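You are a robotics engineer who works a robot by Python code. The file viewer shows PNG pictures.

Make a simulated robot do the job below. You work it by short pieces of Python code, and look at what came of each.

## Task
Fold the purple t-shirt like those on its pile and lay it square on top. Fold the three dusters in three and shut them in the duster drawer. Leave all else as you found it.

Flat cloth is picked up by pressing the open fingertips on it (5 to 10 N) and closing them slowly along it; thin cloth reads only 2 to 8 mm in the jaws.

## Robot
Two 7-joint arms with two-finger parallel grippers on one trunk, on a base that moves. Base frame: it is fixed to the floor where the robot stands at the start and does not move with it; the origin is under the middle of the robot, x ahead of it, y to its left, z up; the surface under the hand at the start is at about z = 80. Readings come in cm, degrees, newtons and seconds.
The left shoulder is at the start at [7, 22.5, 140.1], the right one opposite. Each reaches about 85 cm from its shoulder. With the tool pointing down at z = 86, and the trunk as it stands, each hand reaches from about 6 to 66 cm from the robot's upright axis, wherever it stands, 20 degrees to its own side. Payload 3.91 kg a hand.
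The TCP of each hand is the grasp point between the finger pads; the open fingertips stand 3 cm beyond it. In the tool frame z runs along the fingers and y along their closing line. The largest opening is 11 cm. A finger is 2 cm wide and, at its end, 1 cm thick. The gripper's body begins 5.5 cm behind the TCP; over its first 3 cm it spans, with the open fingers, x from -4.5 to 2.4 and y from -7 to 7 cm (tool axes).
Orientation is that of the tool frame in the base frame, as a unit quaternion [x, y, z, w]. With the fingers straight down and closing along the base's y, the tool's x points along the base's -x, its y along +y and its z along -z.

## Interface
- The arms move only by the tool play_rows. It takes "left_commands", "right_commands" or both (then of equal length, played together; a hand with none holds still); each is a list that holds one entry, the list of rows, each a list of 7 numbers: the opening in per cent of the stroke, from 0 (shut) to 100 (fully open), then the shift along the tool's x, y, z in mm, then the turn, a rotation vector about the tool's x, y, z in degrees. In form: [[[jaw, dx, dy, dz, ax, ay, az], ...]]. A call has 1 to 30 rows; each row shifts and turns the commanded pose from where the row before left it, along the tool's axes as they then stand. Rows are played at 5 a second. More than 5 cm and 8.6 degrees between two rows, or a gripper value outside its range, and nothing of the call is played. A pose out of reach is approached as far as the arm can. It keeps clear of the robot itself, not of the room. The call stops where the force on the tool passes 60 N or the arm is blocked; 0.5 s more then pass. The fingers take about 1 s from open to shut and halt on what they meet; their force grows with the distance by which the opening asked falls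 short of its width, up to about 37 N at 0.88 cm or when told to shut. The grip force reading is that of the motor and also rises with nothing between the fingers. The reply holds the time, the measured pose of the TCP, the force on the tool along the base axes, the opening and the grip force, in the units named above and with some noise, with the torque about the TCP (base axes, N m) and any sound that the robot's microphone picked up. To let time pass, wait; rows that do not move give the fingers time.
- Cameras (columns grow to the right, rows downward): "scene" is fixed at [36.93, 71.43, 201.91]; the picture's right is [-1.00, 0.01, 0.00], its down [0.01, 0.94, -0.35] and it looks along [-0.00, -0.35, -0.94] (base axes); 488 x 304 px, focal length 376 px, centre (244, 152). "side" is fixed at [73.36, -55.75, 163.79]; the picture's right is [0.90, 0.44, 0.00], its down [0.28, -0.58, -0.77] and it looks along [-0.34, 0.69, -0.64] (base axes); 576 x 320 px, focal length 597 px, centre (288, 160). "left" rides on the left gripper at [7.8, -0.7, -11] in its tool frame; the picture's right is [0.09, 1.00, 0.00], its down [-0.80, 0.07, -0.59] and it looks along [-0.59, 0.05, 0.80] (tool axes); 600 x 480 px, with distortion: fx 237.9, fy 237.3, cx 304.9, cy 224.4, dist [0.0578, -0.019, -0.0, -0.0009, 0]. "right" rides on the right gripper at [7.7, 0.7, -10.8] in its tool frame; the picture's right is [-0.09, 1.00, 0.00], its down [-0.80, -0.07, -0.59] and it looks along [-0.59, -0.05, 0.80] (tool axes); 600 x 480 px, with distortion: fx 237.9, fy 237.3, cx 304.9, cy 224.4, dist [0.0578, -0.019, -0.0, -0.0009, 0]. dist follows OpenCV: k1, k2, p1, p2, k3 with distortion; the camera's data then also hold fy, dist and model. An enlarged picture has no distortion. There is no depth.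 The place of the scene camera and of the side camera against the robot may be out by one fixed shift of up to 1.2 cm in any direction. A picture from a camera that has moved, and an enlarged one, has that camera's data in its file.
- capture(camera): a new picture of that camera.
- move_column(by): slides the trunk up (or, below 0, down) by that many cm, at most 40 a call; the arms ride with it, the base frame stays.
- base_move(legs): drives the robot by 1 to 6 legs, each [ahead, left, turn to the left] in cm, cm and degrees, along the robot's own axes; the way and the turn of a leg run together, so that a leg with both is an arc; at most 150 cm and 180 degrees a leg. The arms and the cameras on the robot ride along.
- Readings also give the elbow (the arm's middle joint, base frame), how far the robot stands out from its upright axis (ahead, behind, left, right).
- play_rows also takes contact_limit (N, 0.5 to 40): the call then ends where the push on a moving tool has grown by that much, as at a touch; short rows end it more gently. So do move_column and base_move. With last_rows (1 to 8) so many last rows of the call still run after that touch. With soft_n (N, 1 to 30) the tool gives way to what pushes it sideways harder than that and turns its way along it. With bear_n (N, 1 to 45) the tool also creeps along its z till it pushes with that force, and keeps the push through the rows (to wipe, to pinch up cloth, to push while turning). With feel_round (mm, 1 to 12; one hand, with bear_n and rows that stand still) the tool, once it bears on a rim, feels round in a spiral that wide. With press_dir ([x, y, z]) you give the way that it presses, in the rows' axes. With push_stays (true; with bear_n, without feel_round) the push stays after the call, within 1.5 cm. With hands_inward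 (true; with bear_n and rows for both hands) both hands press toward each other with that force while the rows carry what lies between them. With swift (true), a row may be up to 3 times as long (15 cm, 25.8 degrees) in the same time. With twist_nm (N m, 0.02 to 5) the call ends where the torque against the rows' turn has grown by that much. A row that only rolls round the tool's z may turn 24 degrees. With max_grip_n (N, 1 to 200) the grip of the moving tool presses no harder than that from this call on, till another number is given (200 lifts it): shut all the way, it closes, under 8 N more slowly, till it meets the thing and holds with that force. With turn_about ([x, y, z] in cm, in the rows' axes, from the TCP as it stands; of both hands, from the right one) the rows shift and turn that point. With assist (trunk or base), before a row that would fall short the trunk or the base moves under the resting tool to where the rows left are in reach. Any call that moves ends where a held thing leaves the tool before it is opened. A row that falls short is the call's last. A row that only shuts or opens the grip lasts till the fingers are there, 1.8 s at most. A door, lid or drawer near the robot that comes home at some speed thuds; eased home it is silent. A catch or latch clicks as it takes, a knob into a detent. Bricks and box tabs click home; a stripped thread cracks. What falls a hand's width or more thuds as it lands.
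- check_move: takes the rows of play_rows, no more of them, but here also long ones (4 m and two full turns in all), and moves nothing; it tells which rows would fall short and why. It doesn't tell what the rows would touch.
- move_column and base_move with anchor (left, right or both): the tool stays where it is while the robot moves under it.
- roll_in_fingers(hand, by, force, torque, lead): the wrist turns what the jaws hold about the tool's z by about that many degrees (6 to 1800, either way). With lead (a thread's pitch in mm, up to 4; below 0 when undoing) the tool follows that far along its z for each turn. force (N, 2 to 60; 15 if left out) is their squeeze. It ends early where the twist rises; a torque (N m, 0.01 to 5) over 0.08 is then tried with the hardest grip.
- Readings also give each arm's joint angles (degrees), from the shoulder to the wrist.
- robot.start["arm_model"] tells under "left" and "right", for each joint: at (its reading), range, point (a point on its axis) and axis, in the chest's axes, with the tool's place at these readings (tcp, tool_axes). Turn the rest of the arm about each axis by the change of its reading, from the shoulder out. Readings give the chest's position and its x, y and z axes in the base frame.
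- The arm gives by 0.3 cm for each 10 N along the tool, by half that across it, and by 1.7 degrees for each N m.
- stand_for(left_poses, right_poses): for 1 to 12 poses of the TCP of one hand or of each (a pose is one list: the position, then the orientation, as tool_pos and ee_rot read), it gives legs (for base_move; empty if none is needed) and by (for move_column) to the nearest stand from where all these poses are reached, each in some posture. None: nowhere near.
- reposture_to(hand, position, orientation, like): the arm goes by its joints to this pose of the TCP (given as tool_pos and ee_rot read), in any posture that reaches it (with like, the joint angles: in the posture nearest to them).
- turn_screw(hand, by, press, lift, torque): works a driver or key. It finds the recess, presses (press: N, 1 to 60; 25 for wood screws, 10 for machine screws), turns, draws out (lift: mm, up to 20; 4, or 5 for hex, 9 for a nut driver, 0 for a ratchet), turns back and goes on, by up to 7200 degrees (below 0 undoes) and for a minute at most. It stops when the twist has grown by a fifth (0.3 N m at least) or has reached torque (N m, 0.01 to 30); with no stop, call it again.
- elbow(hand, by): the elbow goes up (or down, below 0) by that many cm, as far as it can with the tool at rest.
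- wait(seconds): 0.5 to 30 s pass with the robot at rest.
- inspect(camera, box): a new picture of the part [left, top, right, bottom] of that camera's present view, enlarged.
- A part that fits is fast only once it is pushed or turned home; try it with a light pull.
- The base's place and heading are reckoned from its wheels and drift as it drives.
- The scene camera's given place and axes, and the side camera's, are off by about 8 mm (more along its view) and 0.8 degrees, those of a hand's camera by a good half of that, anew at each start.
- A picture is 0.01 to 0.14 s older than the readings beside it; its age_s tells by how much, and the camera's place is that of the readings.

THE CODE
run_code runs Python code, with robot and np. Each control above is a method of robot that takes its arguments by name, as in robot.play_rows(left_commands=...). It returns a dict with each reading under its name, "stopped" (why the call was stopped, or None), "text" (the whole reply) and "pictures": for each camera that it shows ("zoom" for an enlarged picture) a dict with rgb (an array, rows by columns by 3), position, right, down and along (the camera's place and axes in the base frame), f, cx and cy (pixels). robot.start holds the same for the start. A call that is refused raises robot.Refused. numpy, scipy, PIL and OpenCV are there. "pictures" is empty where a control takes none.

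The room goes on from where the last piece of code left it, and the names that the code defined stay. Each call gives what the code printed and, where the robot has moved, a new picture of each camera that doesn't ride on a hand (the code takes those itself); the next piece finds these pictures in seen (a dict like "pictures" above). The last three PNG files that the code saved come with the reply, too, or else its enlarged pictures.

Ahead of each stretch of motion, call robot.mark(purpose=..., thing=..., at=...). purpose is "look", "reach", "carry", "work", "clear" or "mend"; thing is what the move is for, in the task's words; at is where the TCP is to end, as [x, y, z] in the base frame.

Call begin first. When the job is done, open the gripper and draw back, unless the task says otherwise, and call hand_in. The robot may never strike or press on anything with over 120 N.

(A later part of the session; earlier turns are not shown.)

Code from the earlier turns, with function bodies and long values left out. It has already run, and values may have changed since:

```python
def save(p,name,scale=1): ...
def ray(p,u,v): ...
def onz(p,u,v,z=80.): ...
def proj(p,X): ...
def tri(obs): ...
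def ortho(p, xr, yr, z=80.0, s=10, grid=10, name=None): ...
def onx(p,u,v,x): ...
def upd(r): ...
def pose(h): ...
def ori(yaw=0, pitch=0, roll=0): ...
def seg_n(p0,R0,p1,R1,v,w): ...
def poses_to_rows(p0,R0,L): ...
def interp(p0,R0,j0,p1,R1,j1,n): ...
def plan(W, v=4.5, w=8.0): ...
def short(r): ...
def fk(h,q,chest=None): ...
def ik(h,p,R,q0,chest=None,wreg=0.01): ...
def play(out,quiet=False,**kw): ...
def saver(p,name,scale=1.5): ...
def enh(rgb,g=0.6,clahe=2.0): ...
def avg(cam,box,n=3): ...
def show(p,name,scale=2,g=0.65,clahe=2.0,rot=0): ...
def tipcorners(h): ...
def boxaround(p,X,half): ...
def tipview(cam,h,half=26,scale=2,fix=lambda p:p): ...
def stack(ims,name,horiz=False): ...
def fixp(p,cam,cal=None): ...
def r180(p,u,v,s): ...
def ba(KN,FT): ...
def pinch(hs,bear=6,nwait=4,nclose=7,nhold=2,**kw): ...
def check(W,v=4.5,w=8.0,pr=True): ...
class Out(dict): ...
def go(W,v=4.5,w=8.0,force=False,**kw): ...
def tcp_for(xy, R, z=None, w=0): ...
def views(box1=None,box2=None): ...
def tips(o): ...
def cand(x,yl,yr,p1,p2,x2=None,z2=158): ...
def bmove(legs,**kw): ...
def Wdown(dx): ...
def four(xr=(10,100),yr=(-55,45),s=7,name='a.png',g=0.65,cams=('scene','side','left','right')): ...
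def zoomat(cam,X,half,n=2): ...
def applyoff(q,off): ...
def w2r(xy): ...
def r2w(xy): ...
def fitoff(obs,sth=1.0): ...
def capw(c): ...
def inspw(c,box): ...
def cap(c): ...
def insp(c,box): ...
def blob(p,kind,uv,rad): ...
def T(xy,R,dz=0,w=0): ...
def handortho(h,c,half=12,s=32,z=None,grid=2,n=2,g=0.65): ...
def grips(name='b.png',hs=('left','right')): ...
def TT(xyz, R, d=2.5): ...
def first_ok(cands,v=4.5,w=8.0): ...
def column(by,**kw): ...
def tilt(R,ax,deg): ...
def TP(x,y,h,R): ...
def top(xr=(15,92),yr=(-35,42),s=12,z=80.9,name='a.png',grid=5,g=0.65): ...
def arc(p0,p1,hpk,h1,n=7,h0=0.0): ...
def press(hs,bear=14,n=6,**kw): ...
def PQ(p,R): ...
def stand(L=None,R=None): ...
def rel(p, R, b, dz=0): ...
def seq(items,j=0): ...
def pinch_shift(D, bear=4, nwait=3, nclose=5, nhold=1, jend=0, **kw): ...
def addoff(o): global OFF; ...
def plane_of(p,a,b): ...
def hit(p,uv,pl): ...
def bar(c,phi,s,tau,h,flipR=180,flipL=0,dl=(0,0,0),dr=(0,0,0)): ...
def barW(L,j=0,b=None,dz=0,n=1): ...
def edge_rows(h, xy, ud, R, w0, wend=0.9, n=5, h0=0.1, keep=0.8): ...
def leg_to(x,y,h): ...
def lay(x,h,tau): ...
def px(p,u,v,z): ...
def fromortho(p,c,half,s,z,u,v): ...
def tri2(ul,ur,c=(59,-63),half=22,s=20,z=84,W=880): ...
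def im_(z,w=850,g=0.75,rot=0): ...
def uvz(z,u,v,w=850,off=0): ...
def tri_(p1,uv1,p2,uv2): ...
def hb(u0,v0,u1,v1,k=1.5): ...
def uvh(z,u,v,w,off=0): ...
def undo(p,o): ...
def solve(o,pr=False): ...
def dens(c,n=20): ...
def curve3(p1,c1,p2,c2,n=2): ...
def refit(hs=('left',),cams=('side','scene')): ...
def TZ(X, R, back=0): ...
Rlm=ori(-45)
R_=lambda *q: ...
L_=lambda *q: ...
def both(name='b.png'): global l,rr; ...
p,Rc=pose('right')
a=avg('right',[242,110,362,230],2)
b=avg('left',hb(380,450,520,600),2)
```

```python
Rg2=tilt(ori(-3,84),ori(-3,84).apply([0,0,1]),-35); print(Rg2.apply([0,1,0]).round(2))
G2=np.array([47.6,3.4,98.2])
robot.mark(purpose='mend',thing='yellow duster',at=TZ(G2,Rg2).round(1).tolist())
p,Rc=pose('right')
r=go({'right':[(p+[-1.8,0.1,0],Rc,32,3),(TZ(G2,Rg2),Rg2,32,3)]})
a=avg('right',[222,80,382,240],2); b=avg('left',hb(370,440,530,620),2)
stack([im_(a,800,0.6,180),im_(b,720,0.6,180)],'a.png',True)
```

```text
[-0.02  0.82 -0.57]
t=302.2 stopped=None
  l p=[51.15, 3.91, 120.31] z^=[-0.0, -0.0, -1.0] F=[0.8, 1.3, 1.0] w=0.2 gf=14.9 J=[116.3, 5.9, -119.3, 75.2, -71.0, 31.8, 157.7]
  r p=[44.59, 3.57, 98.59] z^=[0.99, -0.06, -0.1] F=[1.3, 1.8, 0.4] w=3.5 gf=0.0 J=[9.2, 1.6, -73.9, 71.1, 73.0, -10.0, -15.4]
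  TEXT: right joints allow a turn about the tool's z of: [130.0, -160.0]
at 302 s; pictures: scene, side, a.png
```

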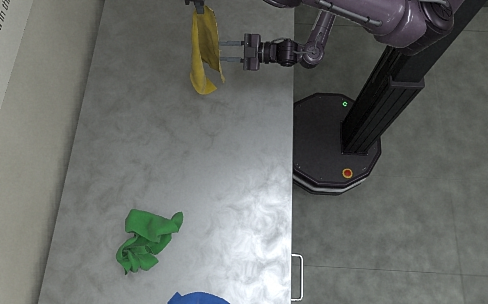

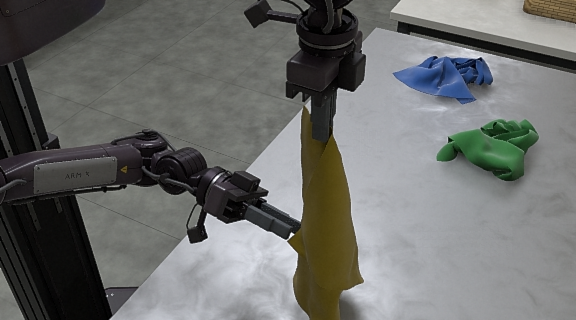

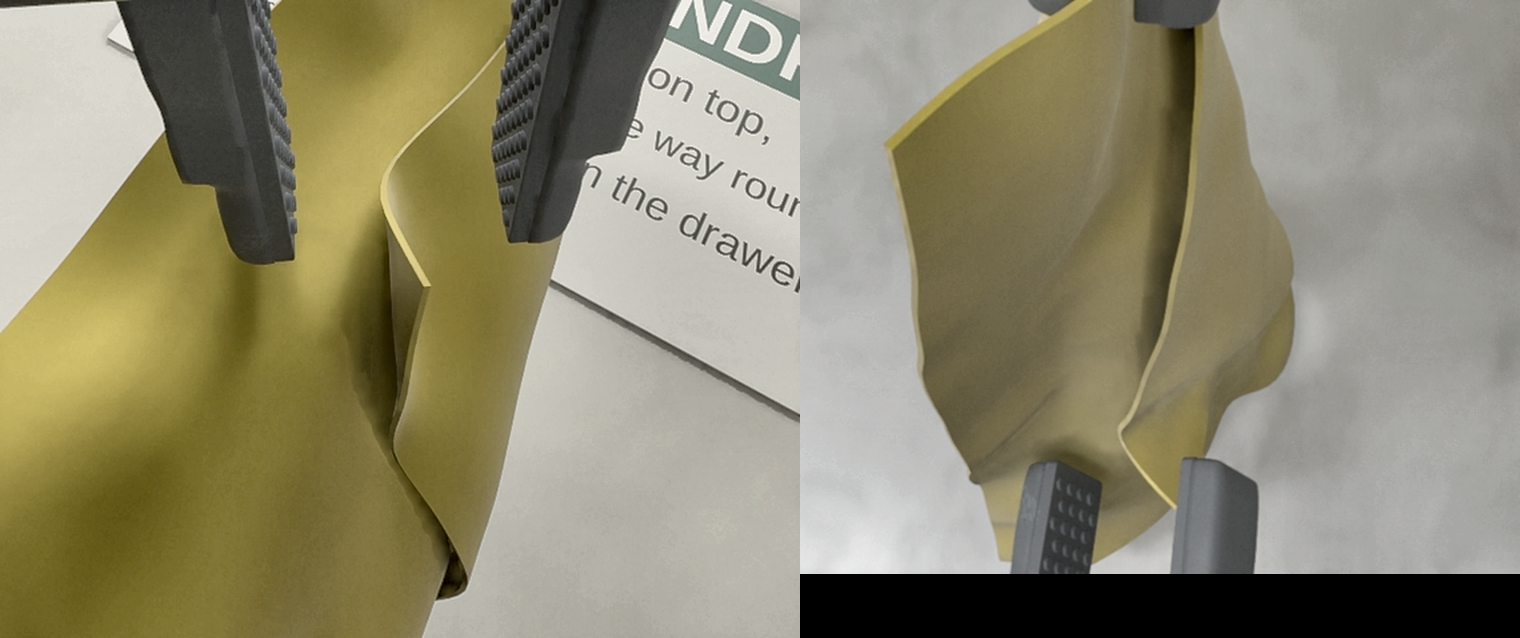

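```python
def intool(h,X):
    p,Rc=pose(h); return Rc.inv().apply(np.array(X)-p)-[0,0,3]
for nm,u1,u2 in[('P',(428,288),(1177,511)),('k',(383,190),(1122,432)),('m',(395,450),(1222,410)),('e',(440,115),(1150,375))]:
    X,res=tri([(a,)+uvh(a,*u1,800),(b,)+uvh(b,*u2,720,800)]); print(nm,X.round(2),np.round(res,2),'tool',intool('right',X).round(2))
s=zoomat('side',[47,3.5,98],30,2); sc=zoomat('scene',[47,3.5,98],22,2)
stack([im_(s,900,0.6),im_(sc,800,0.6)],'a.png',True)
```

```text
P [46.98  2.33 96.65] [0.19 0.19] tool [ 2.    0.07 -0.36]
k [48.44  3.94 98.19] [0.1 0.1] tool [-0.33  0.49  0.84]
m [49.69  1.5  94.77] [0.13 0.13] tool [3.7  0.44 2.57]
e [ 49.33   3.63 100.36] [0.22 0.22] tool [-2.02 -1.01  1.53]
at 303 s; pictures: a.png
```

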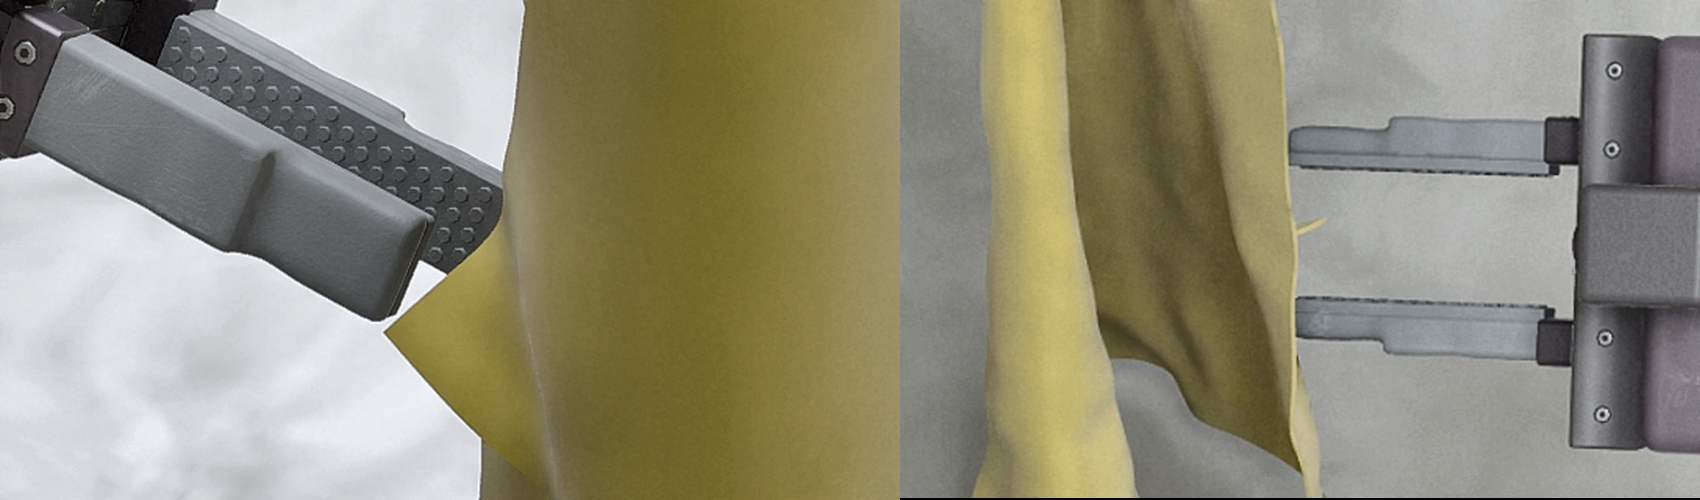

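```python
p,Rc=pose('right')
p1=p+Rc.apply([1.5,-0.1,0.2]); p2=p+Rc.apply([1.5,-0.15,1.45])
robot.mark(purpose='reach',thing='yellow duster',at=p2.round(1).tolist())
r=go({'right':[(p1,Rc,19,3),(p2,Rc,19,3)]},quiet=True)
r=pinch_shift({'right':Rc.apply([0,0.6,0])},bear=0,nwait=0,nclose=4,nhold=4,max_grip_n=14)
a=avg('right',[242,110,362,230],2); b=avg('left',hb(380,450,520,600),2)
stack([im_(a,800,0.6,180),im_(b,750,0.6,180)],'a.png',True)
```

```text
TEXT: right joints allow a turn about the tool's z of: [130.0, -170.0]
t=306.2 stopped=None
  l p=[51.16, 3.92, 120.32] z^=[-0.0, -0.0, -1.0] F=[0.9, 1.5, 1.0] w=0.2 gf=14.7 J=[116.3, 5.9, -119.3, 75.2, -71.0, 31.8, 157.7]
  r p=[45.91, 3.09, 96.9] z^=[0.99, -0.05, -0.1] F=[0.9, 0.1, 0.4] w=0.2 gf=22.5 J=[10.0, 0.4, -72.2, 66.0, 70.6, -8.5, -11.7]
  TEXT: right joints allow a turn about the tool's z of: [120.0, -170.0]
at 306 s; pictures: scene, side, a.png
```

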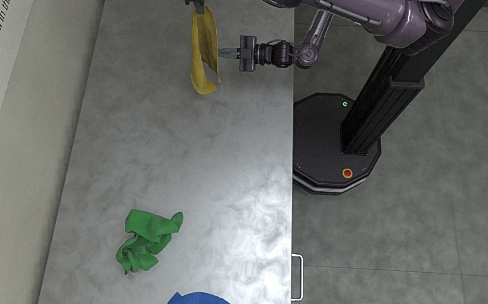

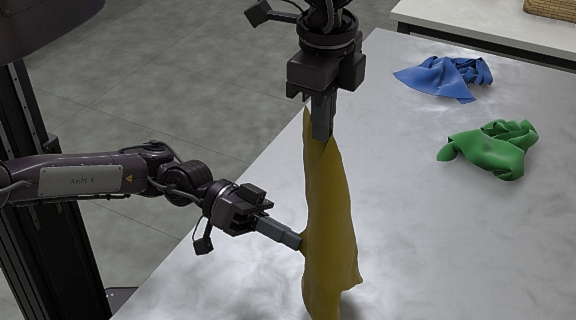

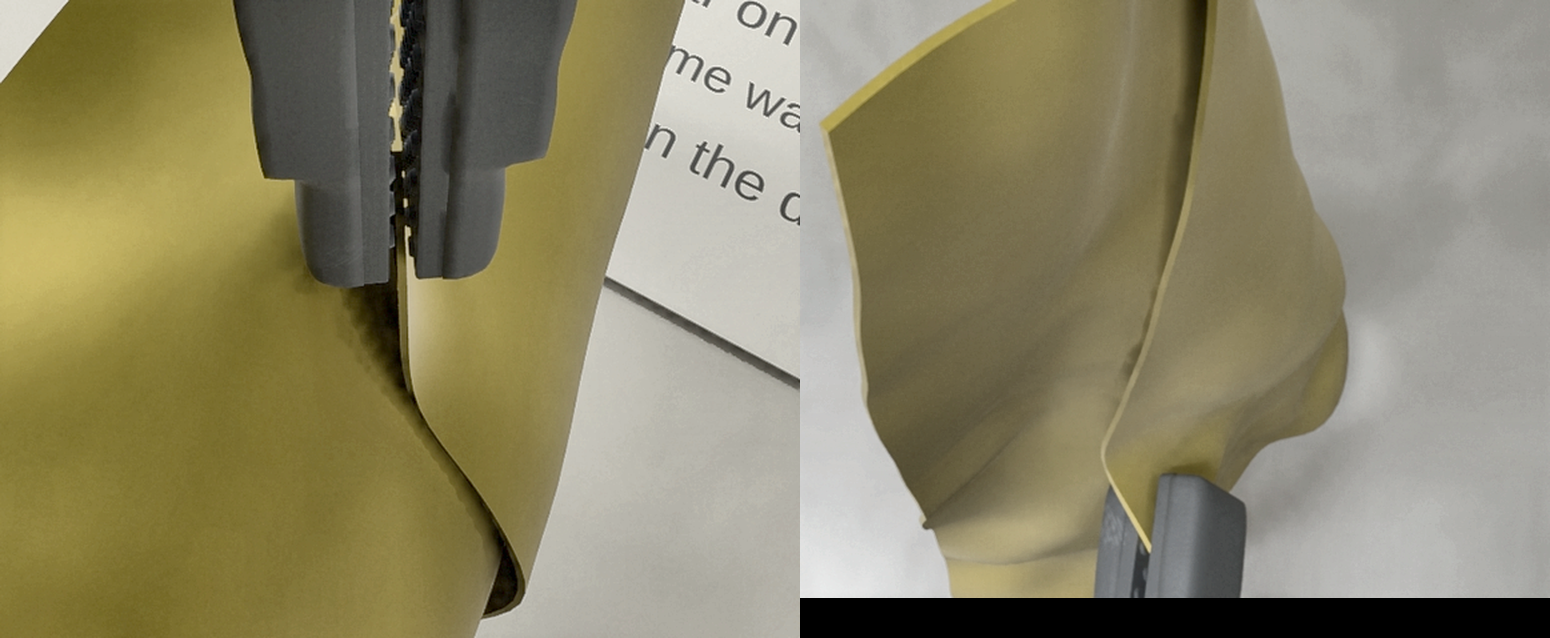

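```python
def hold(x,yc,h,s,tau=0,pl=0,pr=25):
    Rl=tilt(ori(-90,pl),[0,-1,0],tau); Rr_=tilt(ori(90,pr),[0,-1,0],tau)
    return (TP(x,yc+s/2,h,Rl),Rl),(TP(x,yc-s/2,h,Rr_),Rr_)
print(hold(40,0,30,20,30)[0][1].apply([0,0,1]).round(2))
l1,r1=hold(38,0,33,21.5)
Rrm=ori(40,55)
W={'left':[(TP(47,7,37,Rlm),Rlm,0),l1+(0,)],'right':[(TP(42,-4,24,Rrm),Rrm,0),r1+(0,)]}
print(check(W))
for xs in (19,):
    W2=barW([hold(30,0,33,24),hold(xs,0,31,24),hold(xs,0,22,24),hold(27,0,12,24,-15),hold(44,0,7,24,-30),hold(36,0,8,24,0),hold(31,0,2.5,24,40)])
    W2={h:W[h]+W2[h] for h in W}; print(check(W2))
```

```text
[ 0.5   0.   -0.87]
CHECK: every row is in reach
True
CHECK: left hand would fall short: row 15, 16, 23 (row 15: joint 4 at its end (1 is at the shoulder); short by 0.8 cm and 0.0 degrees; the last pose is in reach with the trunk moved by -15.0 cm; with assist the robot looks for a place from which the rows are in reach)
right hand would fall short: row 15, 16, 17, 24 (row 15: joint 4 at its end (1 is at the shoulder); short by 3.6 cm and 0.0 degrees; another posture of the arm reaches the last pose; with assist the robot looks for a place from which the rows are in reach)
False
at 307 s; pictures: scene, side
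```

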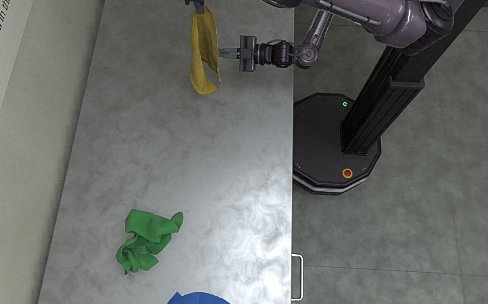

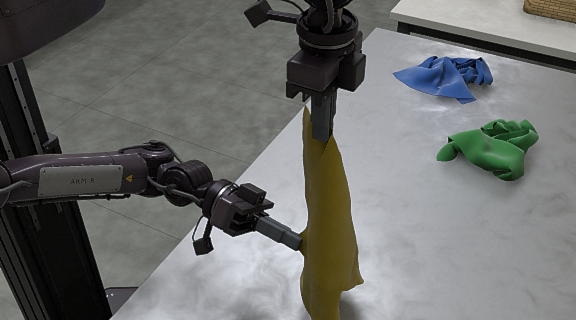

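```python
l1,r1=hold(40,2,34,21.5)
W={'left':[(TP(48,8,38,Rlm),Rlm,0),l1+(0,)],'right':[(TP(43,-3,25,Rrm),Rrm,0),r1+(0,)]}
robot.mark(purpose='work',thing='yellow duster',at=r1[0].round(1).tolist())
r=go(W,v=3.5,w=7)
s=zoomat('side',[40,2,100],140,2); sc=zoomat('scene',[40,2,99],70,2)
stack([im_(s,900,0.6),im_(sc,800,0.6)],'a.png',True); grips('b.png')
```

```text
t=310.6 stopped=None
  l p=[40.02, 12.65, 117.29] z^=[0.0, 0.0, -1.0] F=[0.2, 0.5, 1.9] w=0.2 gf=15.3 J=[127.4, 26.8, -127.5, 114.1, -59.7, 22.3, 82.3]
  r p=[39.94, -10.12, 117.07] z^=[0.0, 0.42, -0.91] F=[-0.6, 0.7, 0.7] w=0.2 gf=22.6 J=[69.9, 51.0, -62.7, 114.0, -83.5, 5.2, 61.0]
  TEXT: left joints allow a turn about the tool's z of: [260.0, -90.0] | right joints allow a turn about the tool's z of: [110.0, -230.0]
at 311 s; pictures: scene, side, a.png, b.png
```

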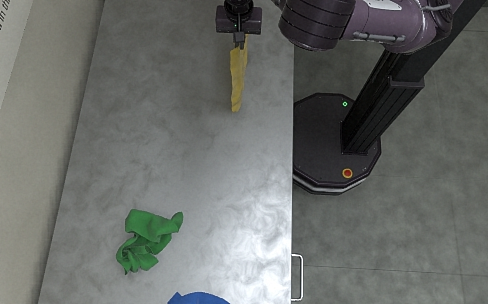

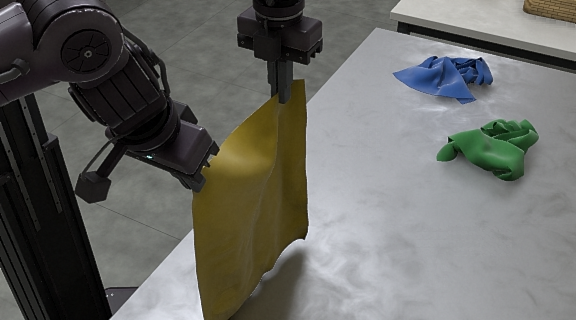

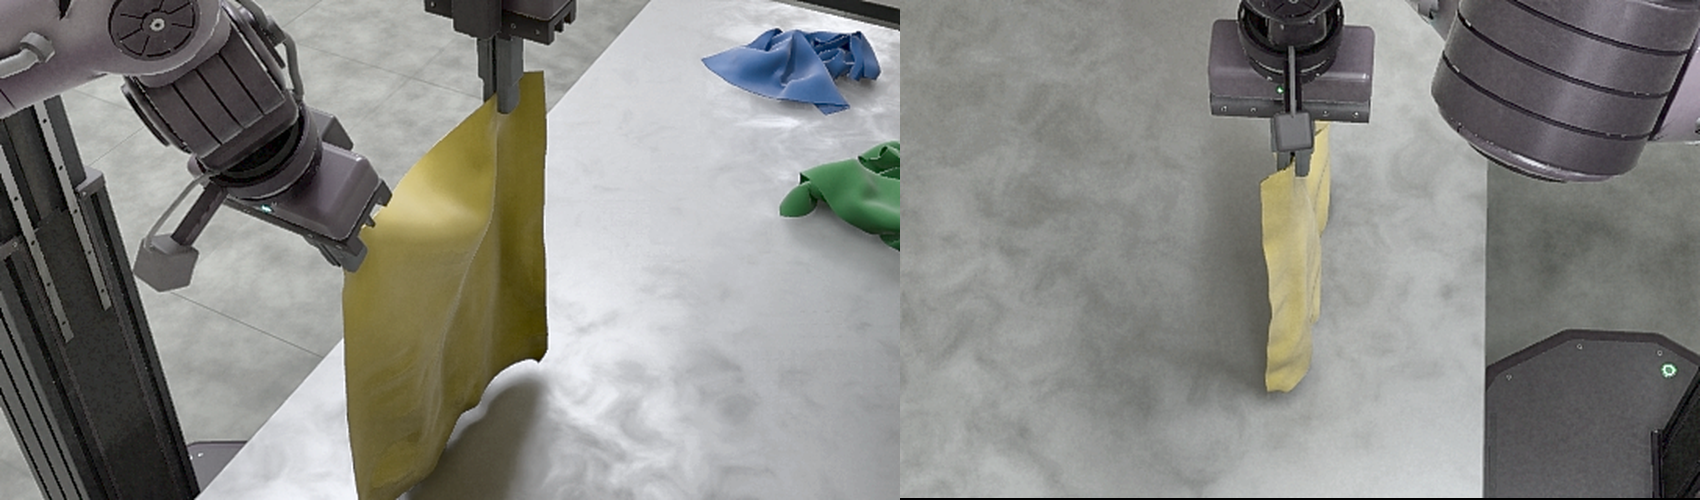

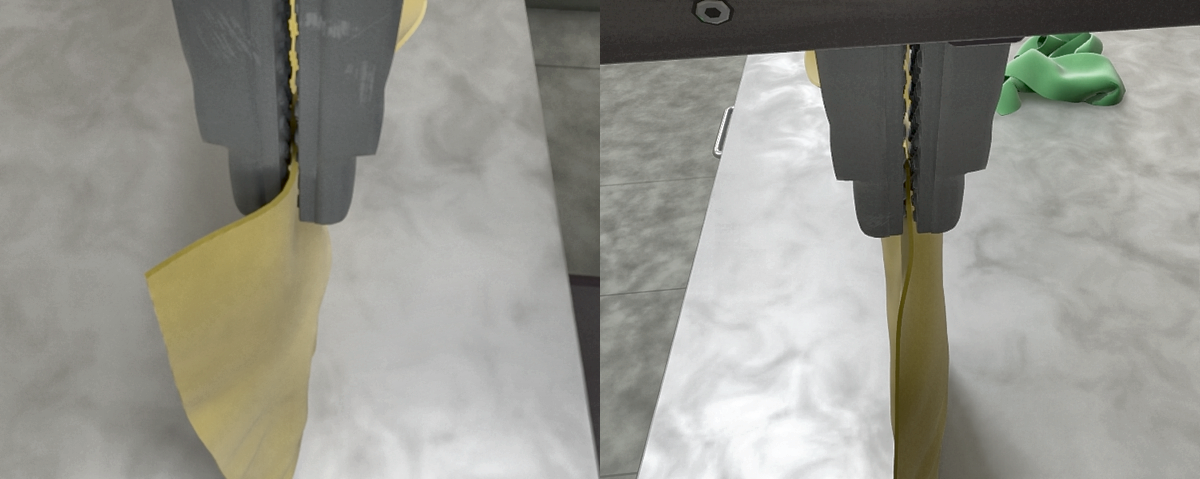

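```python
A_=tri([(s,)+uvz(s,542,72,900),(sc,)+uvz(sc,1260,181,800,900)]); Q_=tri([(s,)+uvz(s,540,362,900),(sc,)+uvz(sc,1268,390,800,900)])
print(A_,Q_,np.linalg.norm(A_[0]-Q_[0]))
for zz in (116.1,115.3): print(np.round([onz(s,*uvz(s,u,v,900),zz) for u,v in[(542,72),(520,73),(492,100),(460,122),(420,160),(392,192)]],1).tolist())
print('tip l',pose('left')[0]+pose('left')[1].apply([0,0,3]),'tip r',pose('right')[0]+pose('right')[1].apply([0,0,3]))
def path(b):
    return barW([hold(19,2,33,23)+(b,),hold(19,2,20,23)+(b,),hold(27,2,10,23,-15)+(b,),hold(45,2,6,23,-30)+(b,),hold(37,2,8,23,0)+(b,),hold(31,2,2.5,23,40)+(b,)])
for bx in (-8,-12,-16):
  for dz in (0,-6):
    print(bx,dz,end=' '); check(path((bx,1.15,0.4,dz)))
```

```text
(array([ 41.94291315,  15.40826299, 116.61840851]), [np.float64(0.040134379762671216), np.float64(0.040134379762653195)]) (array([42.55621167, 15.58123158, 81.65602745]), [np.float64(0.18694386364057872), np.float64(0.18694386364056456)]) 34.96818757162892
[[41.5, 16.1, 116.1], [40.0, 15.1, 116.1], [39.9, 10.5, 116.1], [39.3, 6.6, 116.1], [39.2, 0.8, 116.1], [39.5, -3.4, 116.1]]
[[41.0, 17.3, 115.3], [39.4, 16.3, 115.3], [39.3, 11.5, 115.3], [38.6, 7.5, 115.3], [38.6, 1.7, 115.3], [38.9, -2.6, 115.3]]
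tip l [ 40.03272375  12.65426126 114.29003001] tip r [ 39.94092306  -8.84524732 114.354304  ]
-8 0 CHECK: left hand would fall short: row 4, 14, 15 (row 4: joint 4, 5 at its end (1 is at the shoulder); short by 0.9 cm and 0.0 degrees; another posture of the arm reaches the last pose; with assist the robot looks for a place from which the rows are in reach)
right hand would fall short: row 4, 15 (row 4: joint 4 at its end (1 is at the shoulder); short by 3.0 cm and 0.0 degrees; another posture of the arm reaches the last pose; with assist the robot looks for a place from which the rows are in reach)
-8 -6 CHECK: left hand would fall short: row 4, 14, 15, 24 (row 4: joint 4 at its end (1 is at the shoulder); short by 1.8 cm and 0.0 degrees; another posture of the arm reaches the last pose; with assist the robot looks for a place from which the rows are in reach)
right hand would fall short: row 4, 15 (row 4: joint 4, 5 at its end (1 is at the shoulder); short by 3.8 cm and 0.0 degrees; another posture of the arm reaches the last pose; with assist the robot looks for a place from which the rows are in reach)
-12 0 CHECK: left hand would fall short: row 13, 14 (row 13: joint 3 at its end (1 is at the shoulder); short by 3.9 cm and 3.0 degrees; another posture of the arm reaches the last pose; with assist the robot looks for a place from which the rows are in reach)
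right hand would fall short: row 13, 14 (row 13: joint 3 at its end (1 is at the shoulder); short by 0.4 cm and 0.0 degrees; another posture of the arm reaches the last pose; with assist the robot looks for a place from which the rows are in reach)
-12 -6 CHECK: left hand would fall short: row 14, 15, 24 (row 14: joint 3 at its end (1 is at the shoulder); short by 2.3 cm and 2.0 degrees; another posture of the arm reaches the last pose; with assist the robot looks for a place from which the rows are in reach)
right hand would fall short: row 15 (row 15: joint 3 at its end (1 is at the shoulder); short by 2.3 cm and 2.0 degrees; another posture of the arm reaches the last pose; with assist the robot looks for a place from which the rows are in reach)
-16 0 CHECK: left hand would fall short: row 11, 12, 13 (row 11: joint 3 at its end (1 is at the shoulder); short by 2.8 cm and 2.0 degrees; another posture of the arm reaches the last pose; with assist the robot looks for a place from which the rows are in reach)
right hand would fall short: row 12, 13 (row 12: joint 3 at its end (1 is at the shoulder); short by 3.2 cm and 2.0 degrees; another posture of the arm reaches the last pose; with assist the robot looks for a place from which the rows are in reach)
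-16 -6 CHECK: left hand would fall short: row 12, 13, 14, 23 (row 12: joint 3 at its end (1 is at the shoulder); short by 1.2 cm and 1.0 degrees; another posture of the arm reaches the last pose; with assist the robot looks for a place from which the rows are in reach)
right hand would fall short: row 13, 14 (row 13: joint 3 at its end (1 is at the shoulder); short by 1.3 cm and 1.0 degrees; another posture of the arm reaches the last pose; with assist the robot looks for a place from which the rows are in reach)
at 313 s; pictures: scene, side
```

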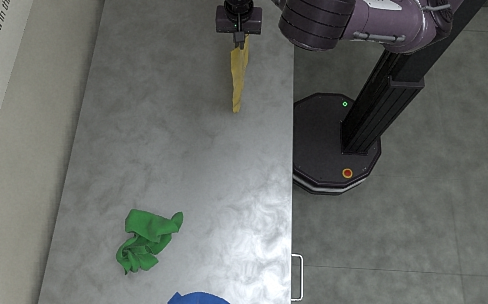

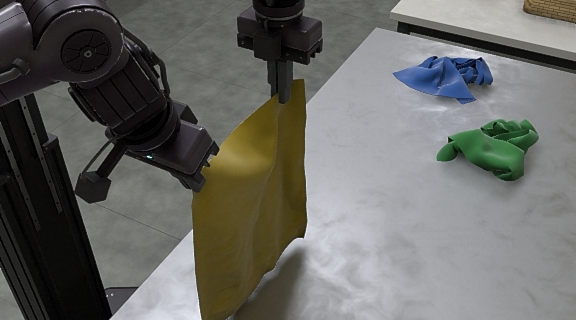

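```python
def hold(x,yc,h,s,tau=0,pl=0,pr=25,dxr=0):
    Rl=tilt(ori(-90,pl),[0,-1,0],tau); Rr_=tilt(ori(90,pr),[0,-1,0],tau)
    return (TP(x,yc+s/2,h,Rl),Rl),(TP(x+dxr,yc-s/2,h,Rr_),Rr_)
def cat(*Ws): return {h:sum((w[h] for w in Ws),[]) for h in Ws[0]}
def tst(L,b=None):
    # L: list of hold args
    W=barW([hold(*a) if b is None else hold(*a)+(b,) for a in L]); return check(W,v=6,w=12) if False else check(W)
for t0 in (-20,-30):
    print(t0); tst([(19,2,34.5,22,t0),(19,2,24,22,t0),(30,2,15,22,-25),(46,2,8,22,-15),(40,2,9,22,10),(33,2,2.5,22,40)])
print('second fold')
tst([(33,2,8,22,40,0,0),(17,2,4,20,50,0,0),(20,2,0,20,50,0,0),(25,2,8,20,30,0,0),(32,2,9,20,0,0,0),(40,2,3,20,-30,0,0)])
print('second fold, base -10'); b=(-10,1.15,0.4,0)
tst([(33,2,8,22,40,0,0),(17,2,4,20,50,0,0),(20,2,0,20,50,0,0),(25,2,8,20,30,0,0),(32,2,9,20,0,0,0),(40,2,3,20,-30,0,0)],b)
```

```text
-20
CHECK: every row is in reach
-30
CHECK: every row is in reach
second fold
CHECK: left hand would fall short: row 8 (row 8: joint 3 at its end (1 is at the shoulder); short by 3.5 cm and 2.0 degrees; another posture of the arm reaches the last pose; with assist the robot looks for a place from which the rows are in reach)
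second fold, base -10
CHECK: left hand would fall short: row 23 (row 23: the arm is stretched; short by 0.5 cm and 1.0 degrees; the last pose is in reach with the trunk moved by -5.0 cm; with assist the robot looks for a place from which the rows are in reach)
right hand would fall short: row 12, 23 (row 12: joint 3 at its end (1 is at the shoulder); short by 0.8 cm and 0.0 degrees; the last pose is in reach with the trunk moved by -5.0 cm; with assist the robot looks for a place from which the rows are in reach)
at 313 s; pictures: scene, side
```

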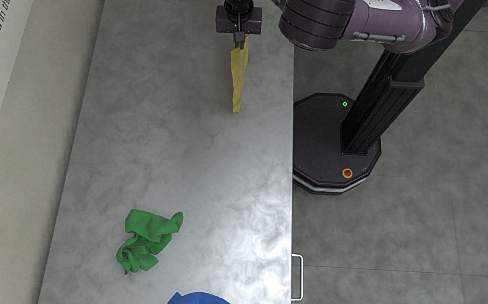

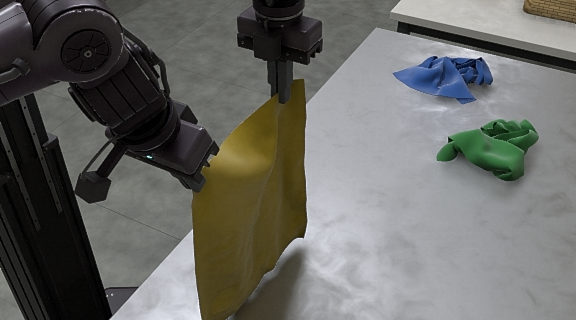

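```python
SY=22.1; YD=2
W=barW([hold(30,YD,35,SY,-12),hold(18.5,YD,35,SY,-25),hold(18.5,YD,25,SY,-25),hold(23,YD,19,SY,-25),hold(32,YD,12,SY,-25),hold(45.5,YD,7,SY,-20)])
robot.mark(purpose='work',thing='yellow duster',at=[46.5,13,90])
r=go(W,v=3)
def look(c=(35,2),half=22,name='a.png',z=80.6,hands=True):
    I=top((c[0]-half,c[0]+half),(c[1]-half,c[1]+half),s=20,z=z,name=None,grid=2)
    s=zoomat('side',[c[0],c[1],z],half*5.5,2)
    stack([I,im_(s,900,0.6)],name,True)
    if hands:
        a=handortho('left',c,half=half,s=20,z=z); b=handortho('right',c,half=half,s=20,z=z); stack([a,b],'b.png',True)
look()
```

```text
t=318.6 stopped=None
  l p=[46.53, 13.08, 90.01] z^=[-0.34, -0.0, -0.94] F=[0.4, 1.2, 1.8] w=0.2 gf=14.8 J=[76.2, 1.3, -131.3, 41.6, -64.5, 33.9, 45.7]
  r p=[46.49, -10.36, 89.83] z^=[-0.31, 0.42, -0.85] F=[-2.0, -0.9, 2.2] w=0.2 gf=21.7 J=[67.9, 18.3, -106.6, 46.4, -61.4, 31.3, 35.1]
  TEXT: left joints allow a turn about the tool's z of: [230.0, -150.0] | right joints allow a turn about the tool's z of: [160.0, -240.0]
at 319 s; pictures: scene, side, a.png, b.png
```

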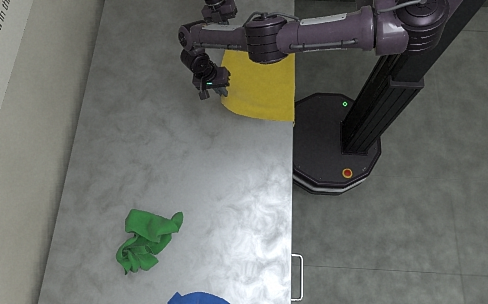

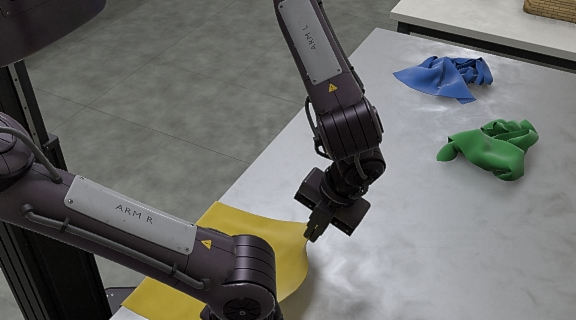

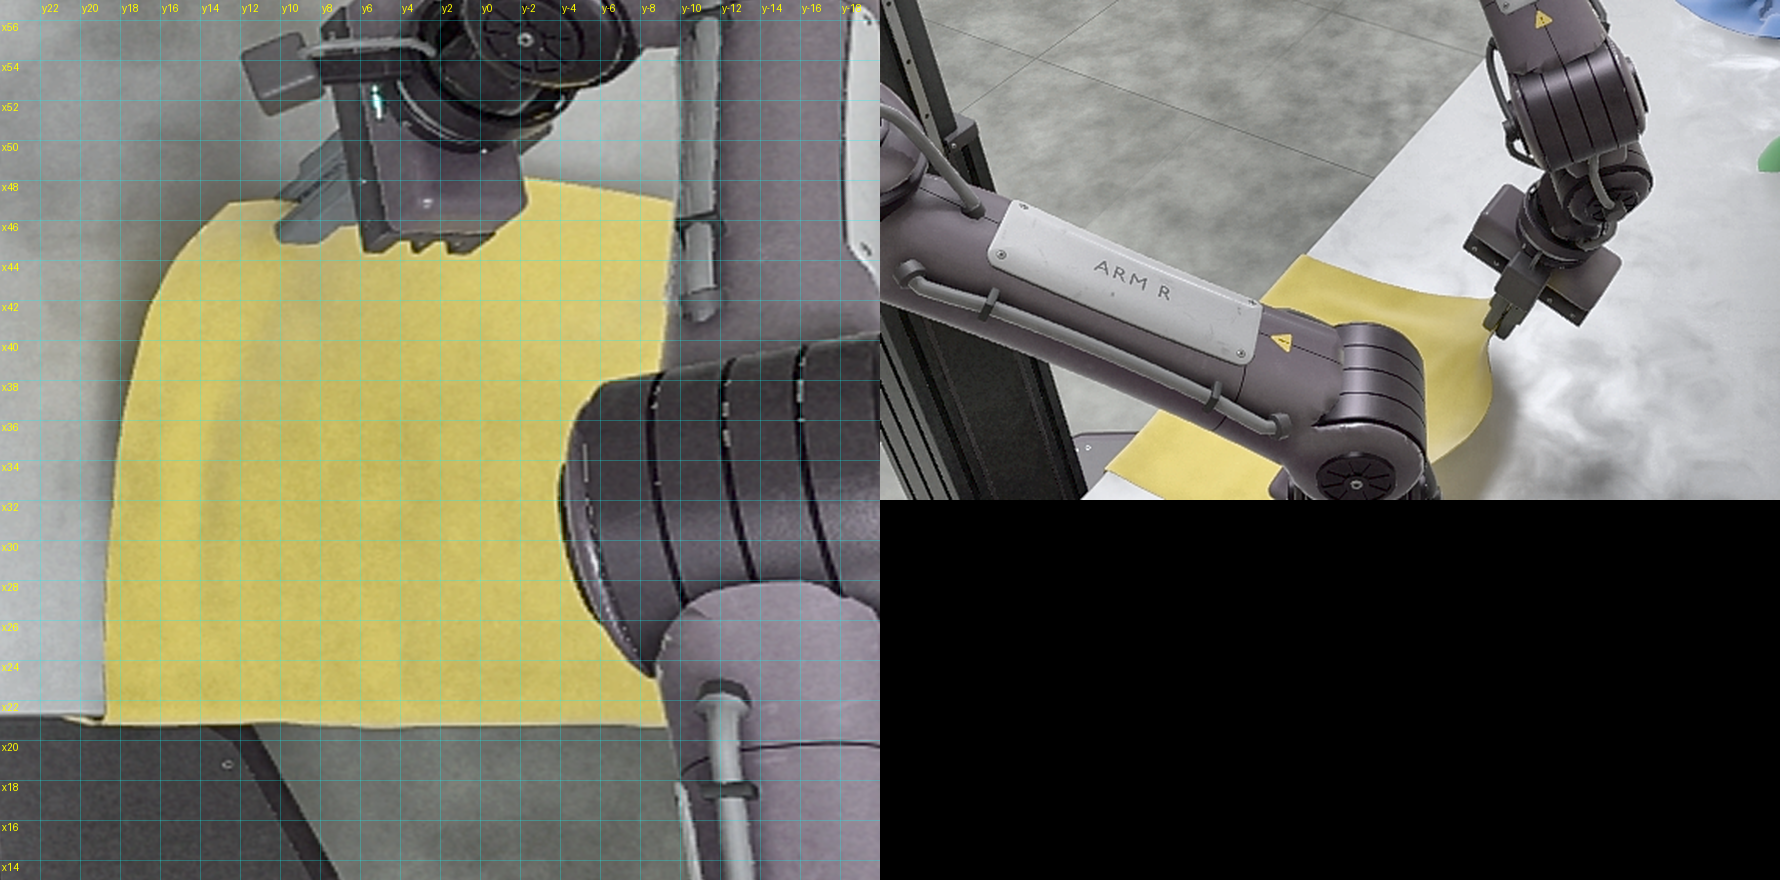

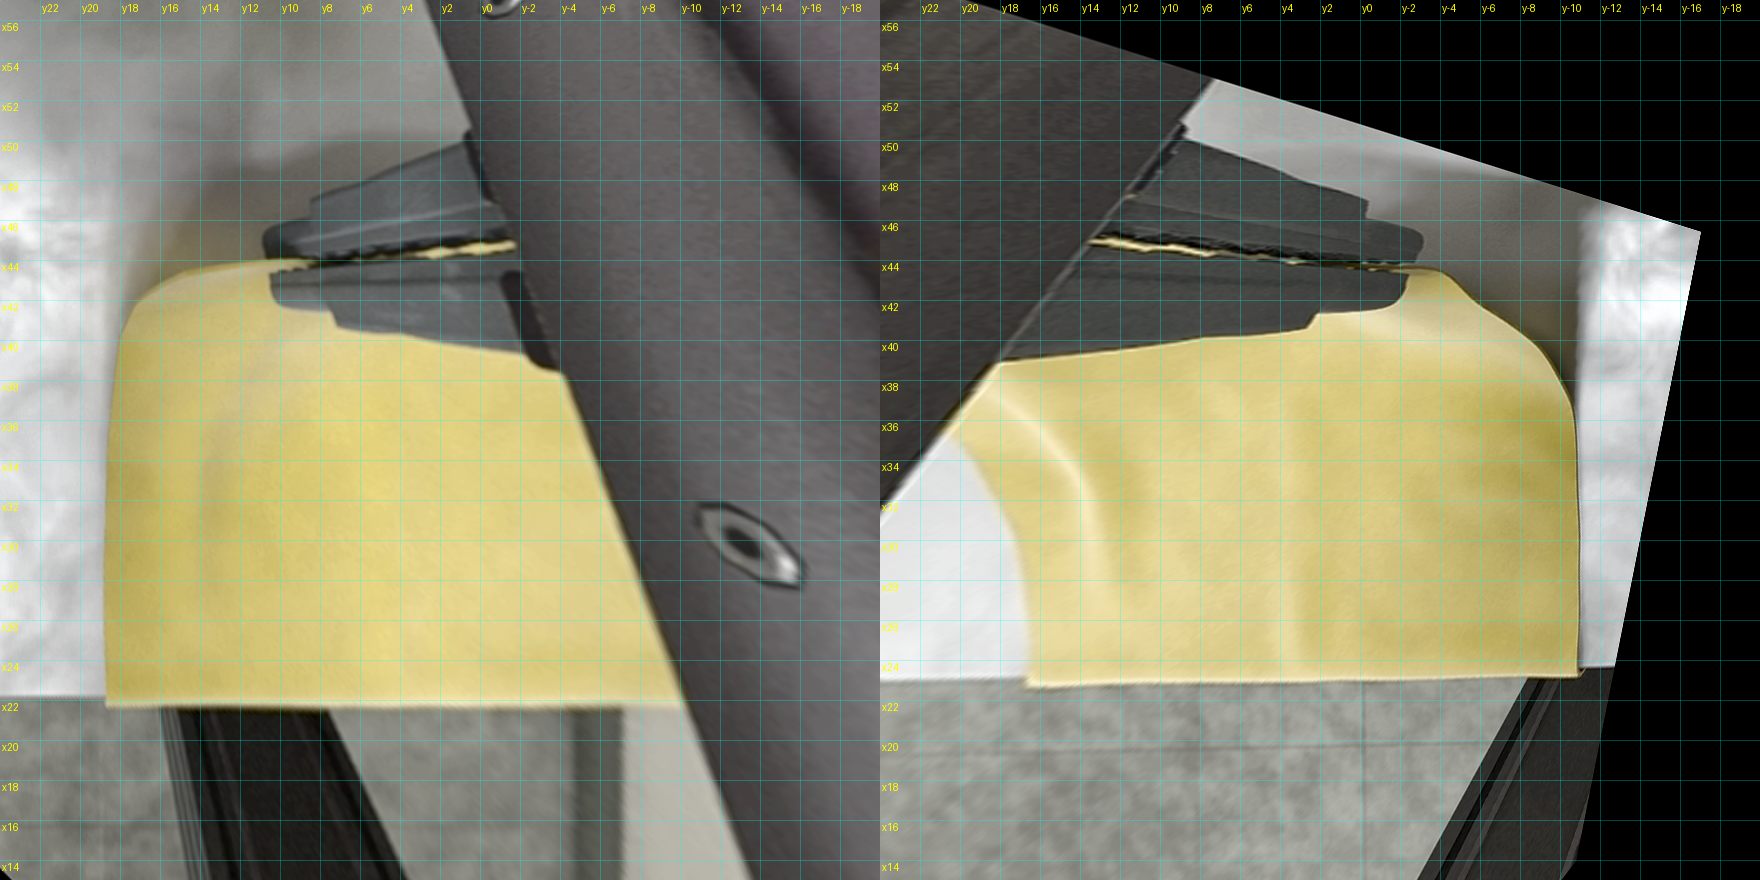

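```python
sc=zoomat('scene',[21.5,18,80],14,3); s=zoomat('side',[21.5,-11,80],22,3)
stack([im_(sc,850,0.7),im_(s,850,0.7)],'a.png',True)
```

```text
at 319 s; pictures: a.png
```

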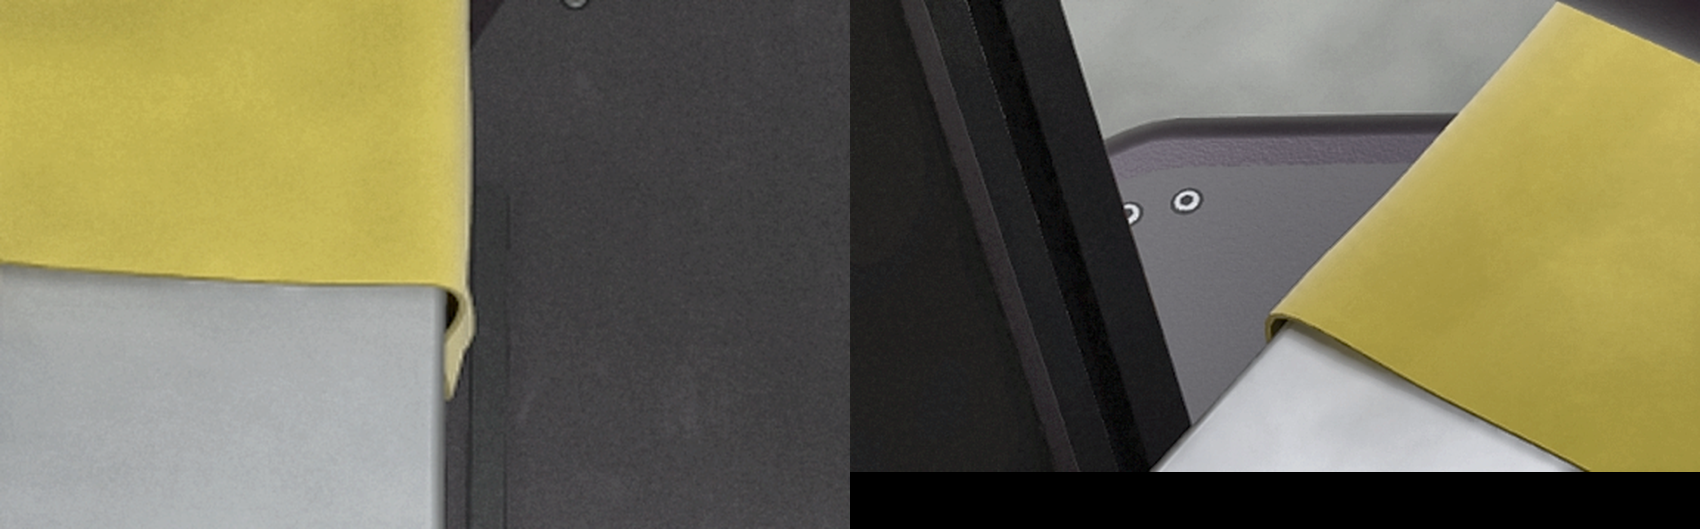

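```python
SY=22.7
r=go(barW([hold(48.7,YD,7,SY,-20,dxr=0.4)],n=4),v=2)
sc=zoomat('scene',[21.5,18,80],14,3); s=zoomat('side',[21.5,-11,80],22,3)
stack([im_(sc,850,0.7),im_(s,850,0.7)],'a.png',True)
top((14,58),(-20,24),s=20,z=80.6,name='b.png',grid=2)
```

```text
CHECK: left hand would fall short: row 4 (row 4: joint 3 at its end (1 is at the shoulder); short by 0.5 cm and 0.0 degrees; another posture of the arm reaches the last pose; with assist the robot looks for a place from which the rows are in reach)
Traceback (most recent call last):
  File "code139", line 2, in <module>
    r=go(barW([hold(48.7,YD,7,SY,-20,dxr=0.4)],n=4),v=2)
  File "code20", line 15, in go
    check(W,v,w); raise RuntimeError('not in reach, nothing moved')
                  ^^^^^^^^^^^^^^^^^^^^^^^^^^^^^^^^^^^^^^^^^^^^^^^^^
RuntimeError: not in reach, nothing moved
at 319 s; pictures: scene, side
```

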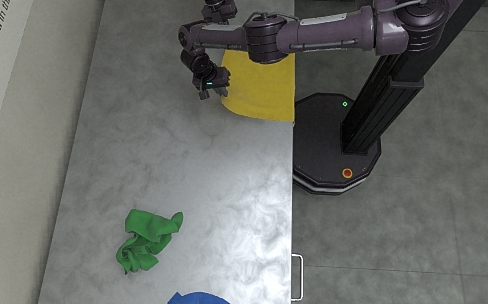

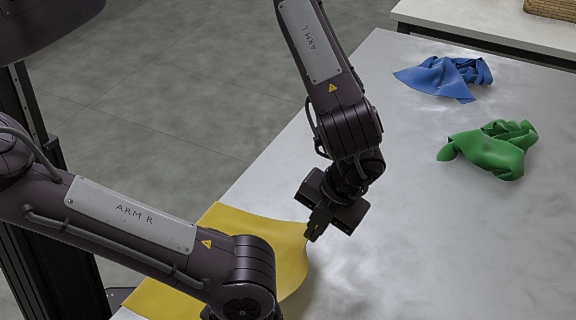

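```python
r=go(barW([hold(48.0,YD,7.5,SY,-8,dxr=0.4)],n=4),v=2)
def lip():
    global sc,s
    sc=zoomat('scene',[21.5,YD+16,80],14,3); s=zoomat('side',[21.5,YD-13,80],22,3)
    stack([im_(sc,850,0.7),im_(s,850,0.7)],'a.png',True)
    top((14,58),(YD-22,YD+22),s=20,z=80.6,name='b.png',grid=2)
lip()
```

```text
t=320.5 stopped=None
  l p=[48.36, 13.34, 90.78] z^=[-0.14, 0.0, -0.99] F=[-0.5, 0.2, 1.3] w=0.2 gf=15.0 J=[80.0, 10.6, -125.0, 58.0, -58.0, 15.9, 52.3]
  r p=[48.69, -10.63, 90.49] z^=[-0.13, 0.42, -0.9] F=[-1.4, 0.0, -0.1] w=0.2 gf=21.7 J=[67.7, 26.5, -102.1, 58.9, -53.2, 18.8, 36.0]
  TEXT: left joints allow a turn about the tool's z of: [240.0, -140.0] | right joints allow a turn about the tool's z of: [160.0, -240.0]
at 321 s; pictures: scene, side, a.png, b.png
```

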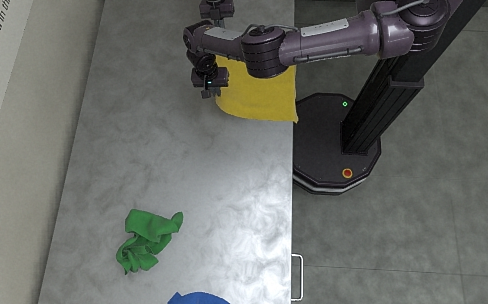

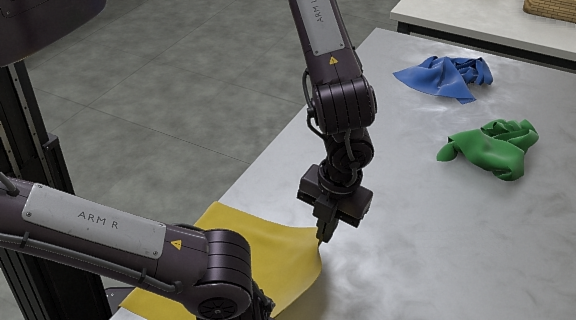

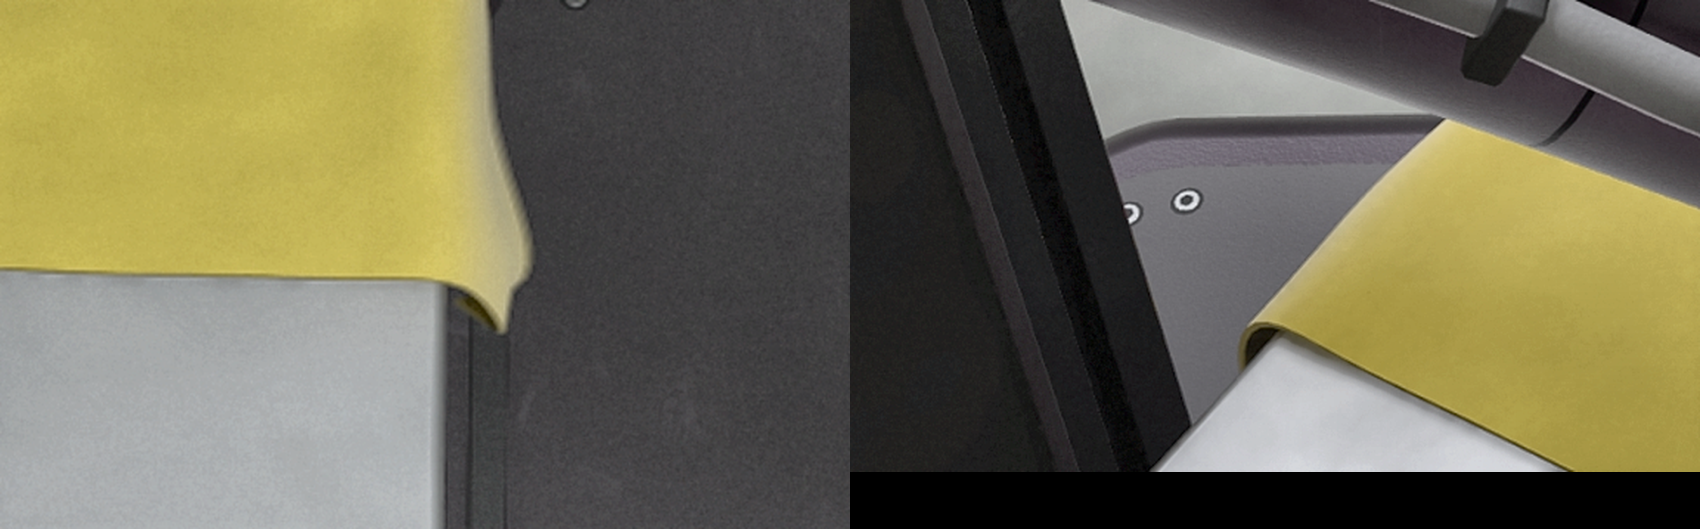

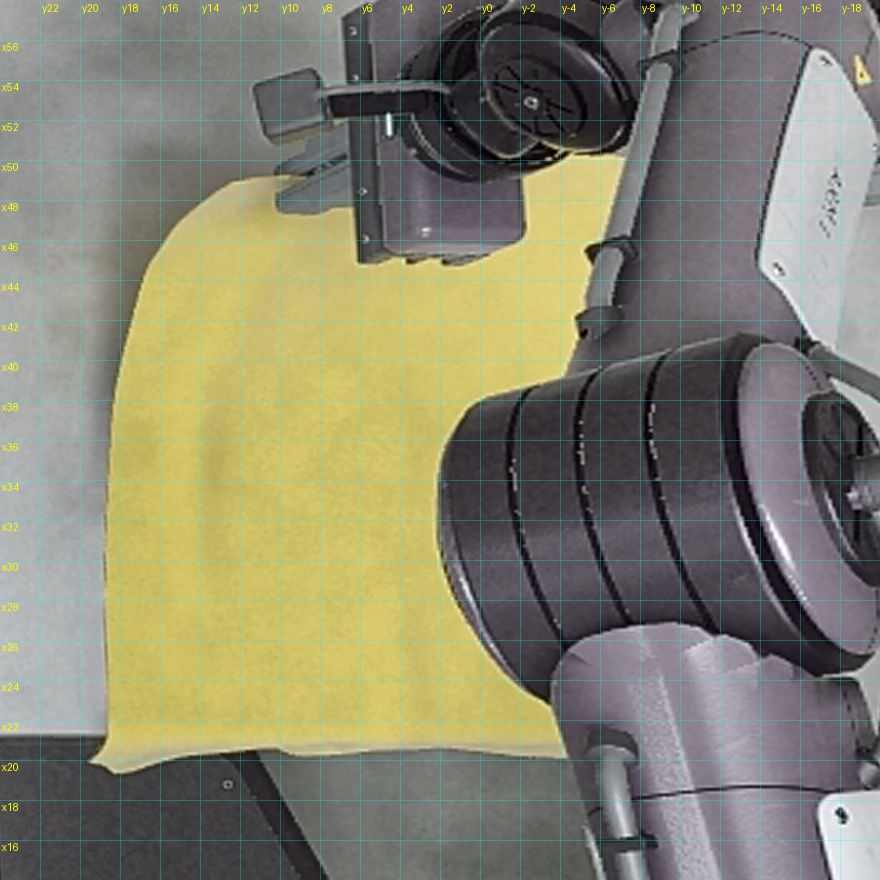

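```python
r=go(barW([hold(49.1,YD,7.8,SY,0,dxr=0.5)],n=3),v=2)
lip()
```

```text
t=322.4 stopped=None
  l p=[49.02, 13.39, 91.18] z^=[0.0, 0.0, -1.0] F=[1.0, 1.9, 2.1] w=0.2 gf=14.9 J=[81.5, 15.5, -123.8, 67.5, -53.4, 4.8, 55.9]
  r p=[49.56, -10.68, 90.79] z^=[0.0, 0.42, -0.91] F=[-0.8, -0.6, -1.5] w=0.2 gf=21.7 J=[66.7, 31.4, -100.6, 67.1, -46.7, 10.6, 35.3]
  TEXT: left joints allow a turn about the tool's z of: [240.0, -290.0] | right joints allow a turn about the tool's z of: [210.0, -240.0]
at 323 s; pictures: scene, side, a.png, b.png
```

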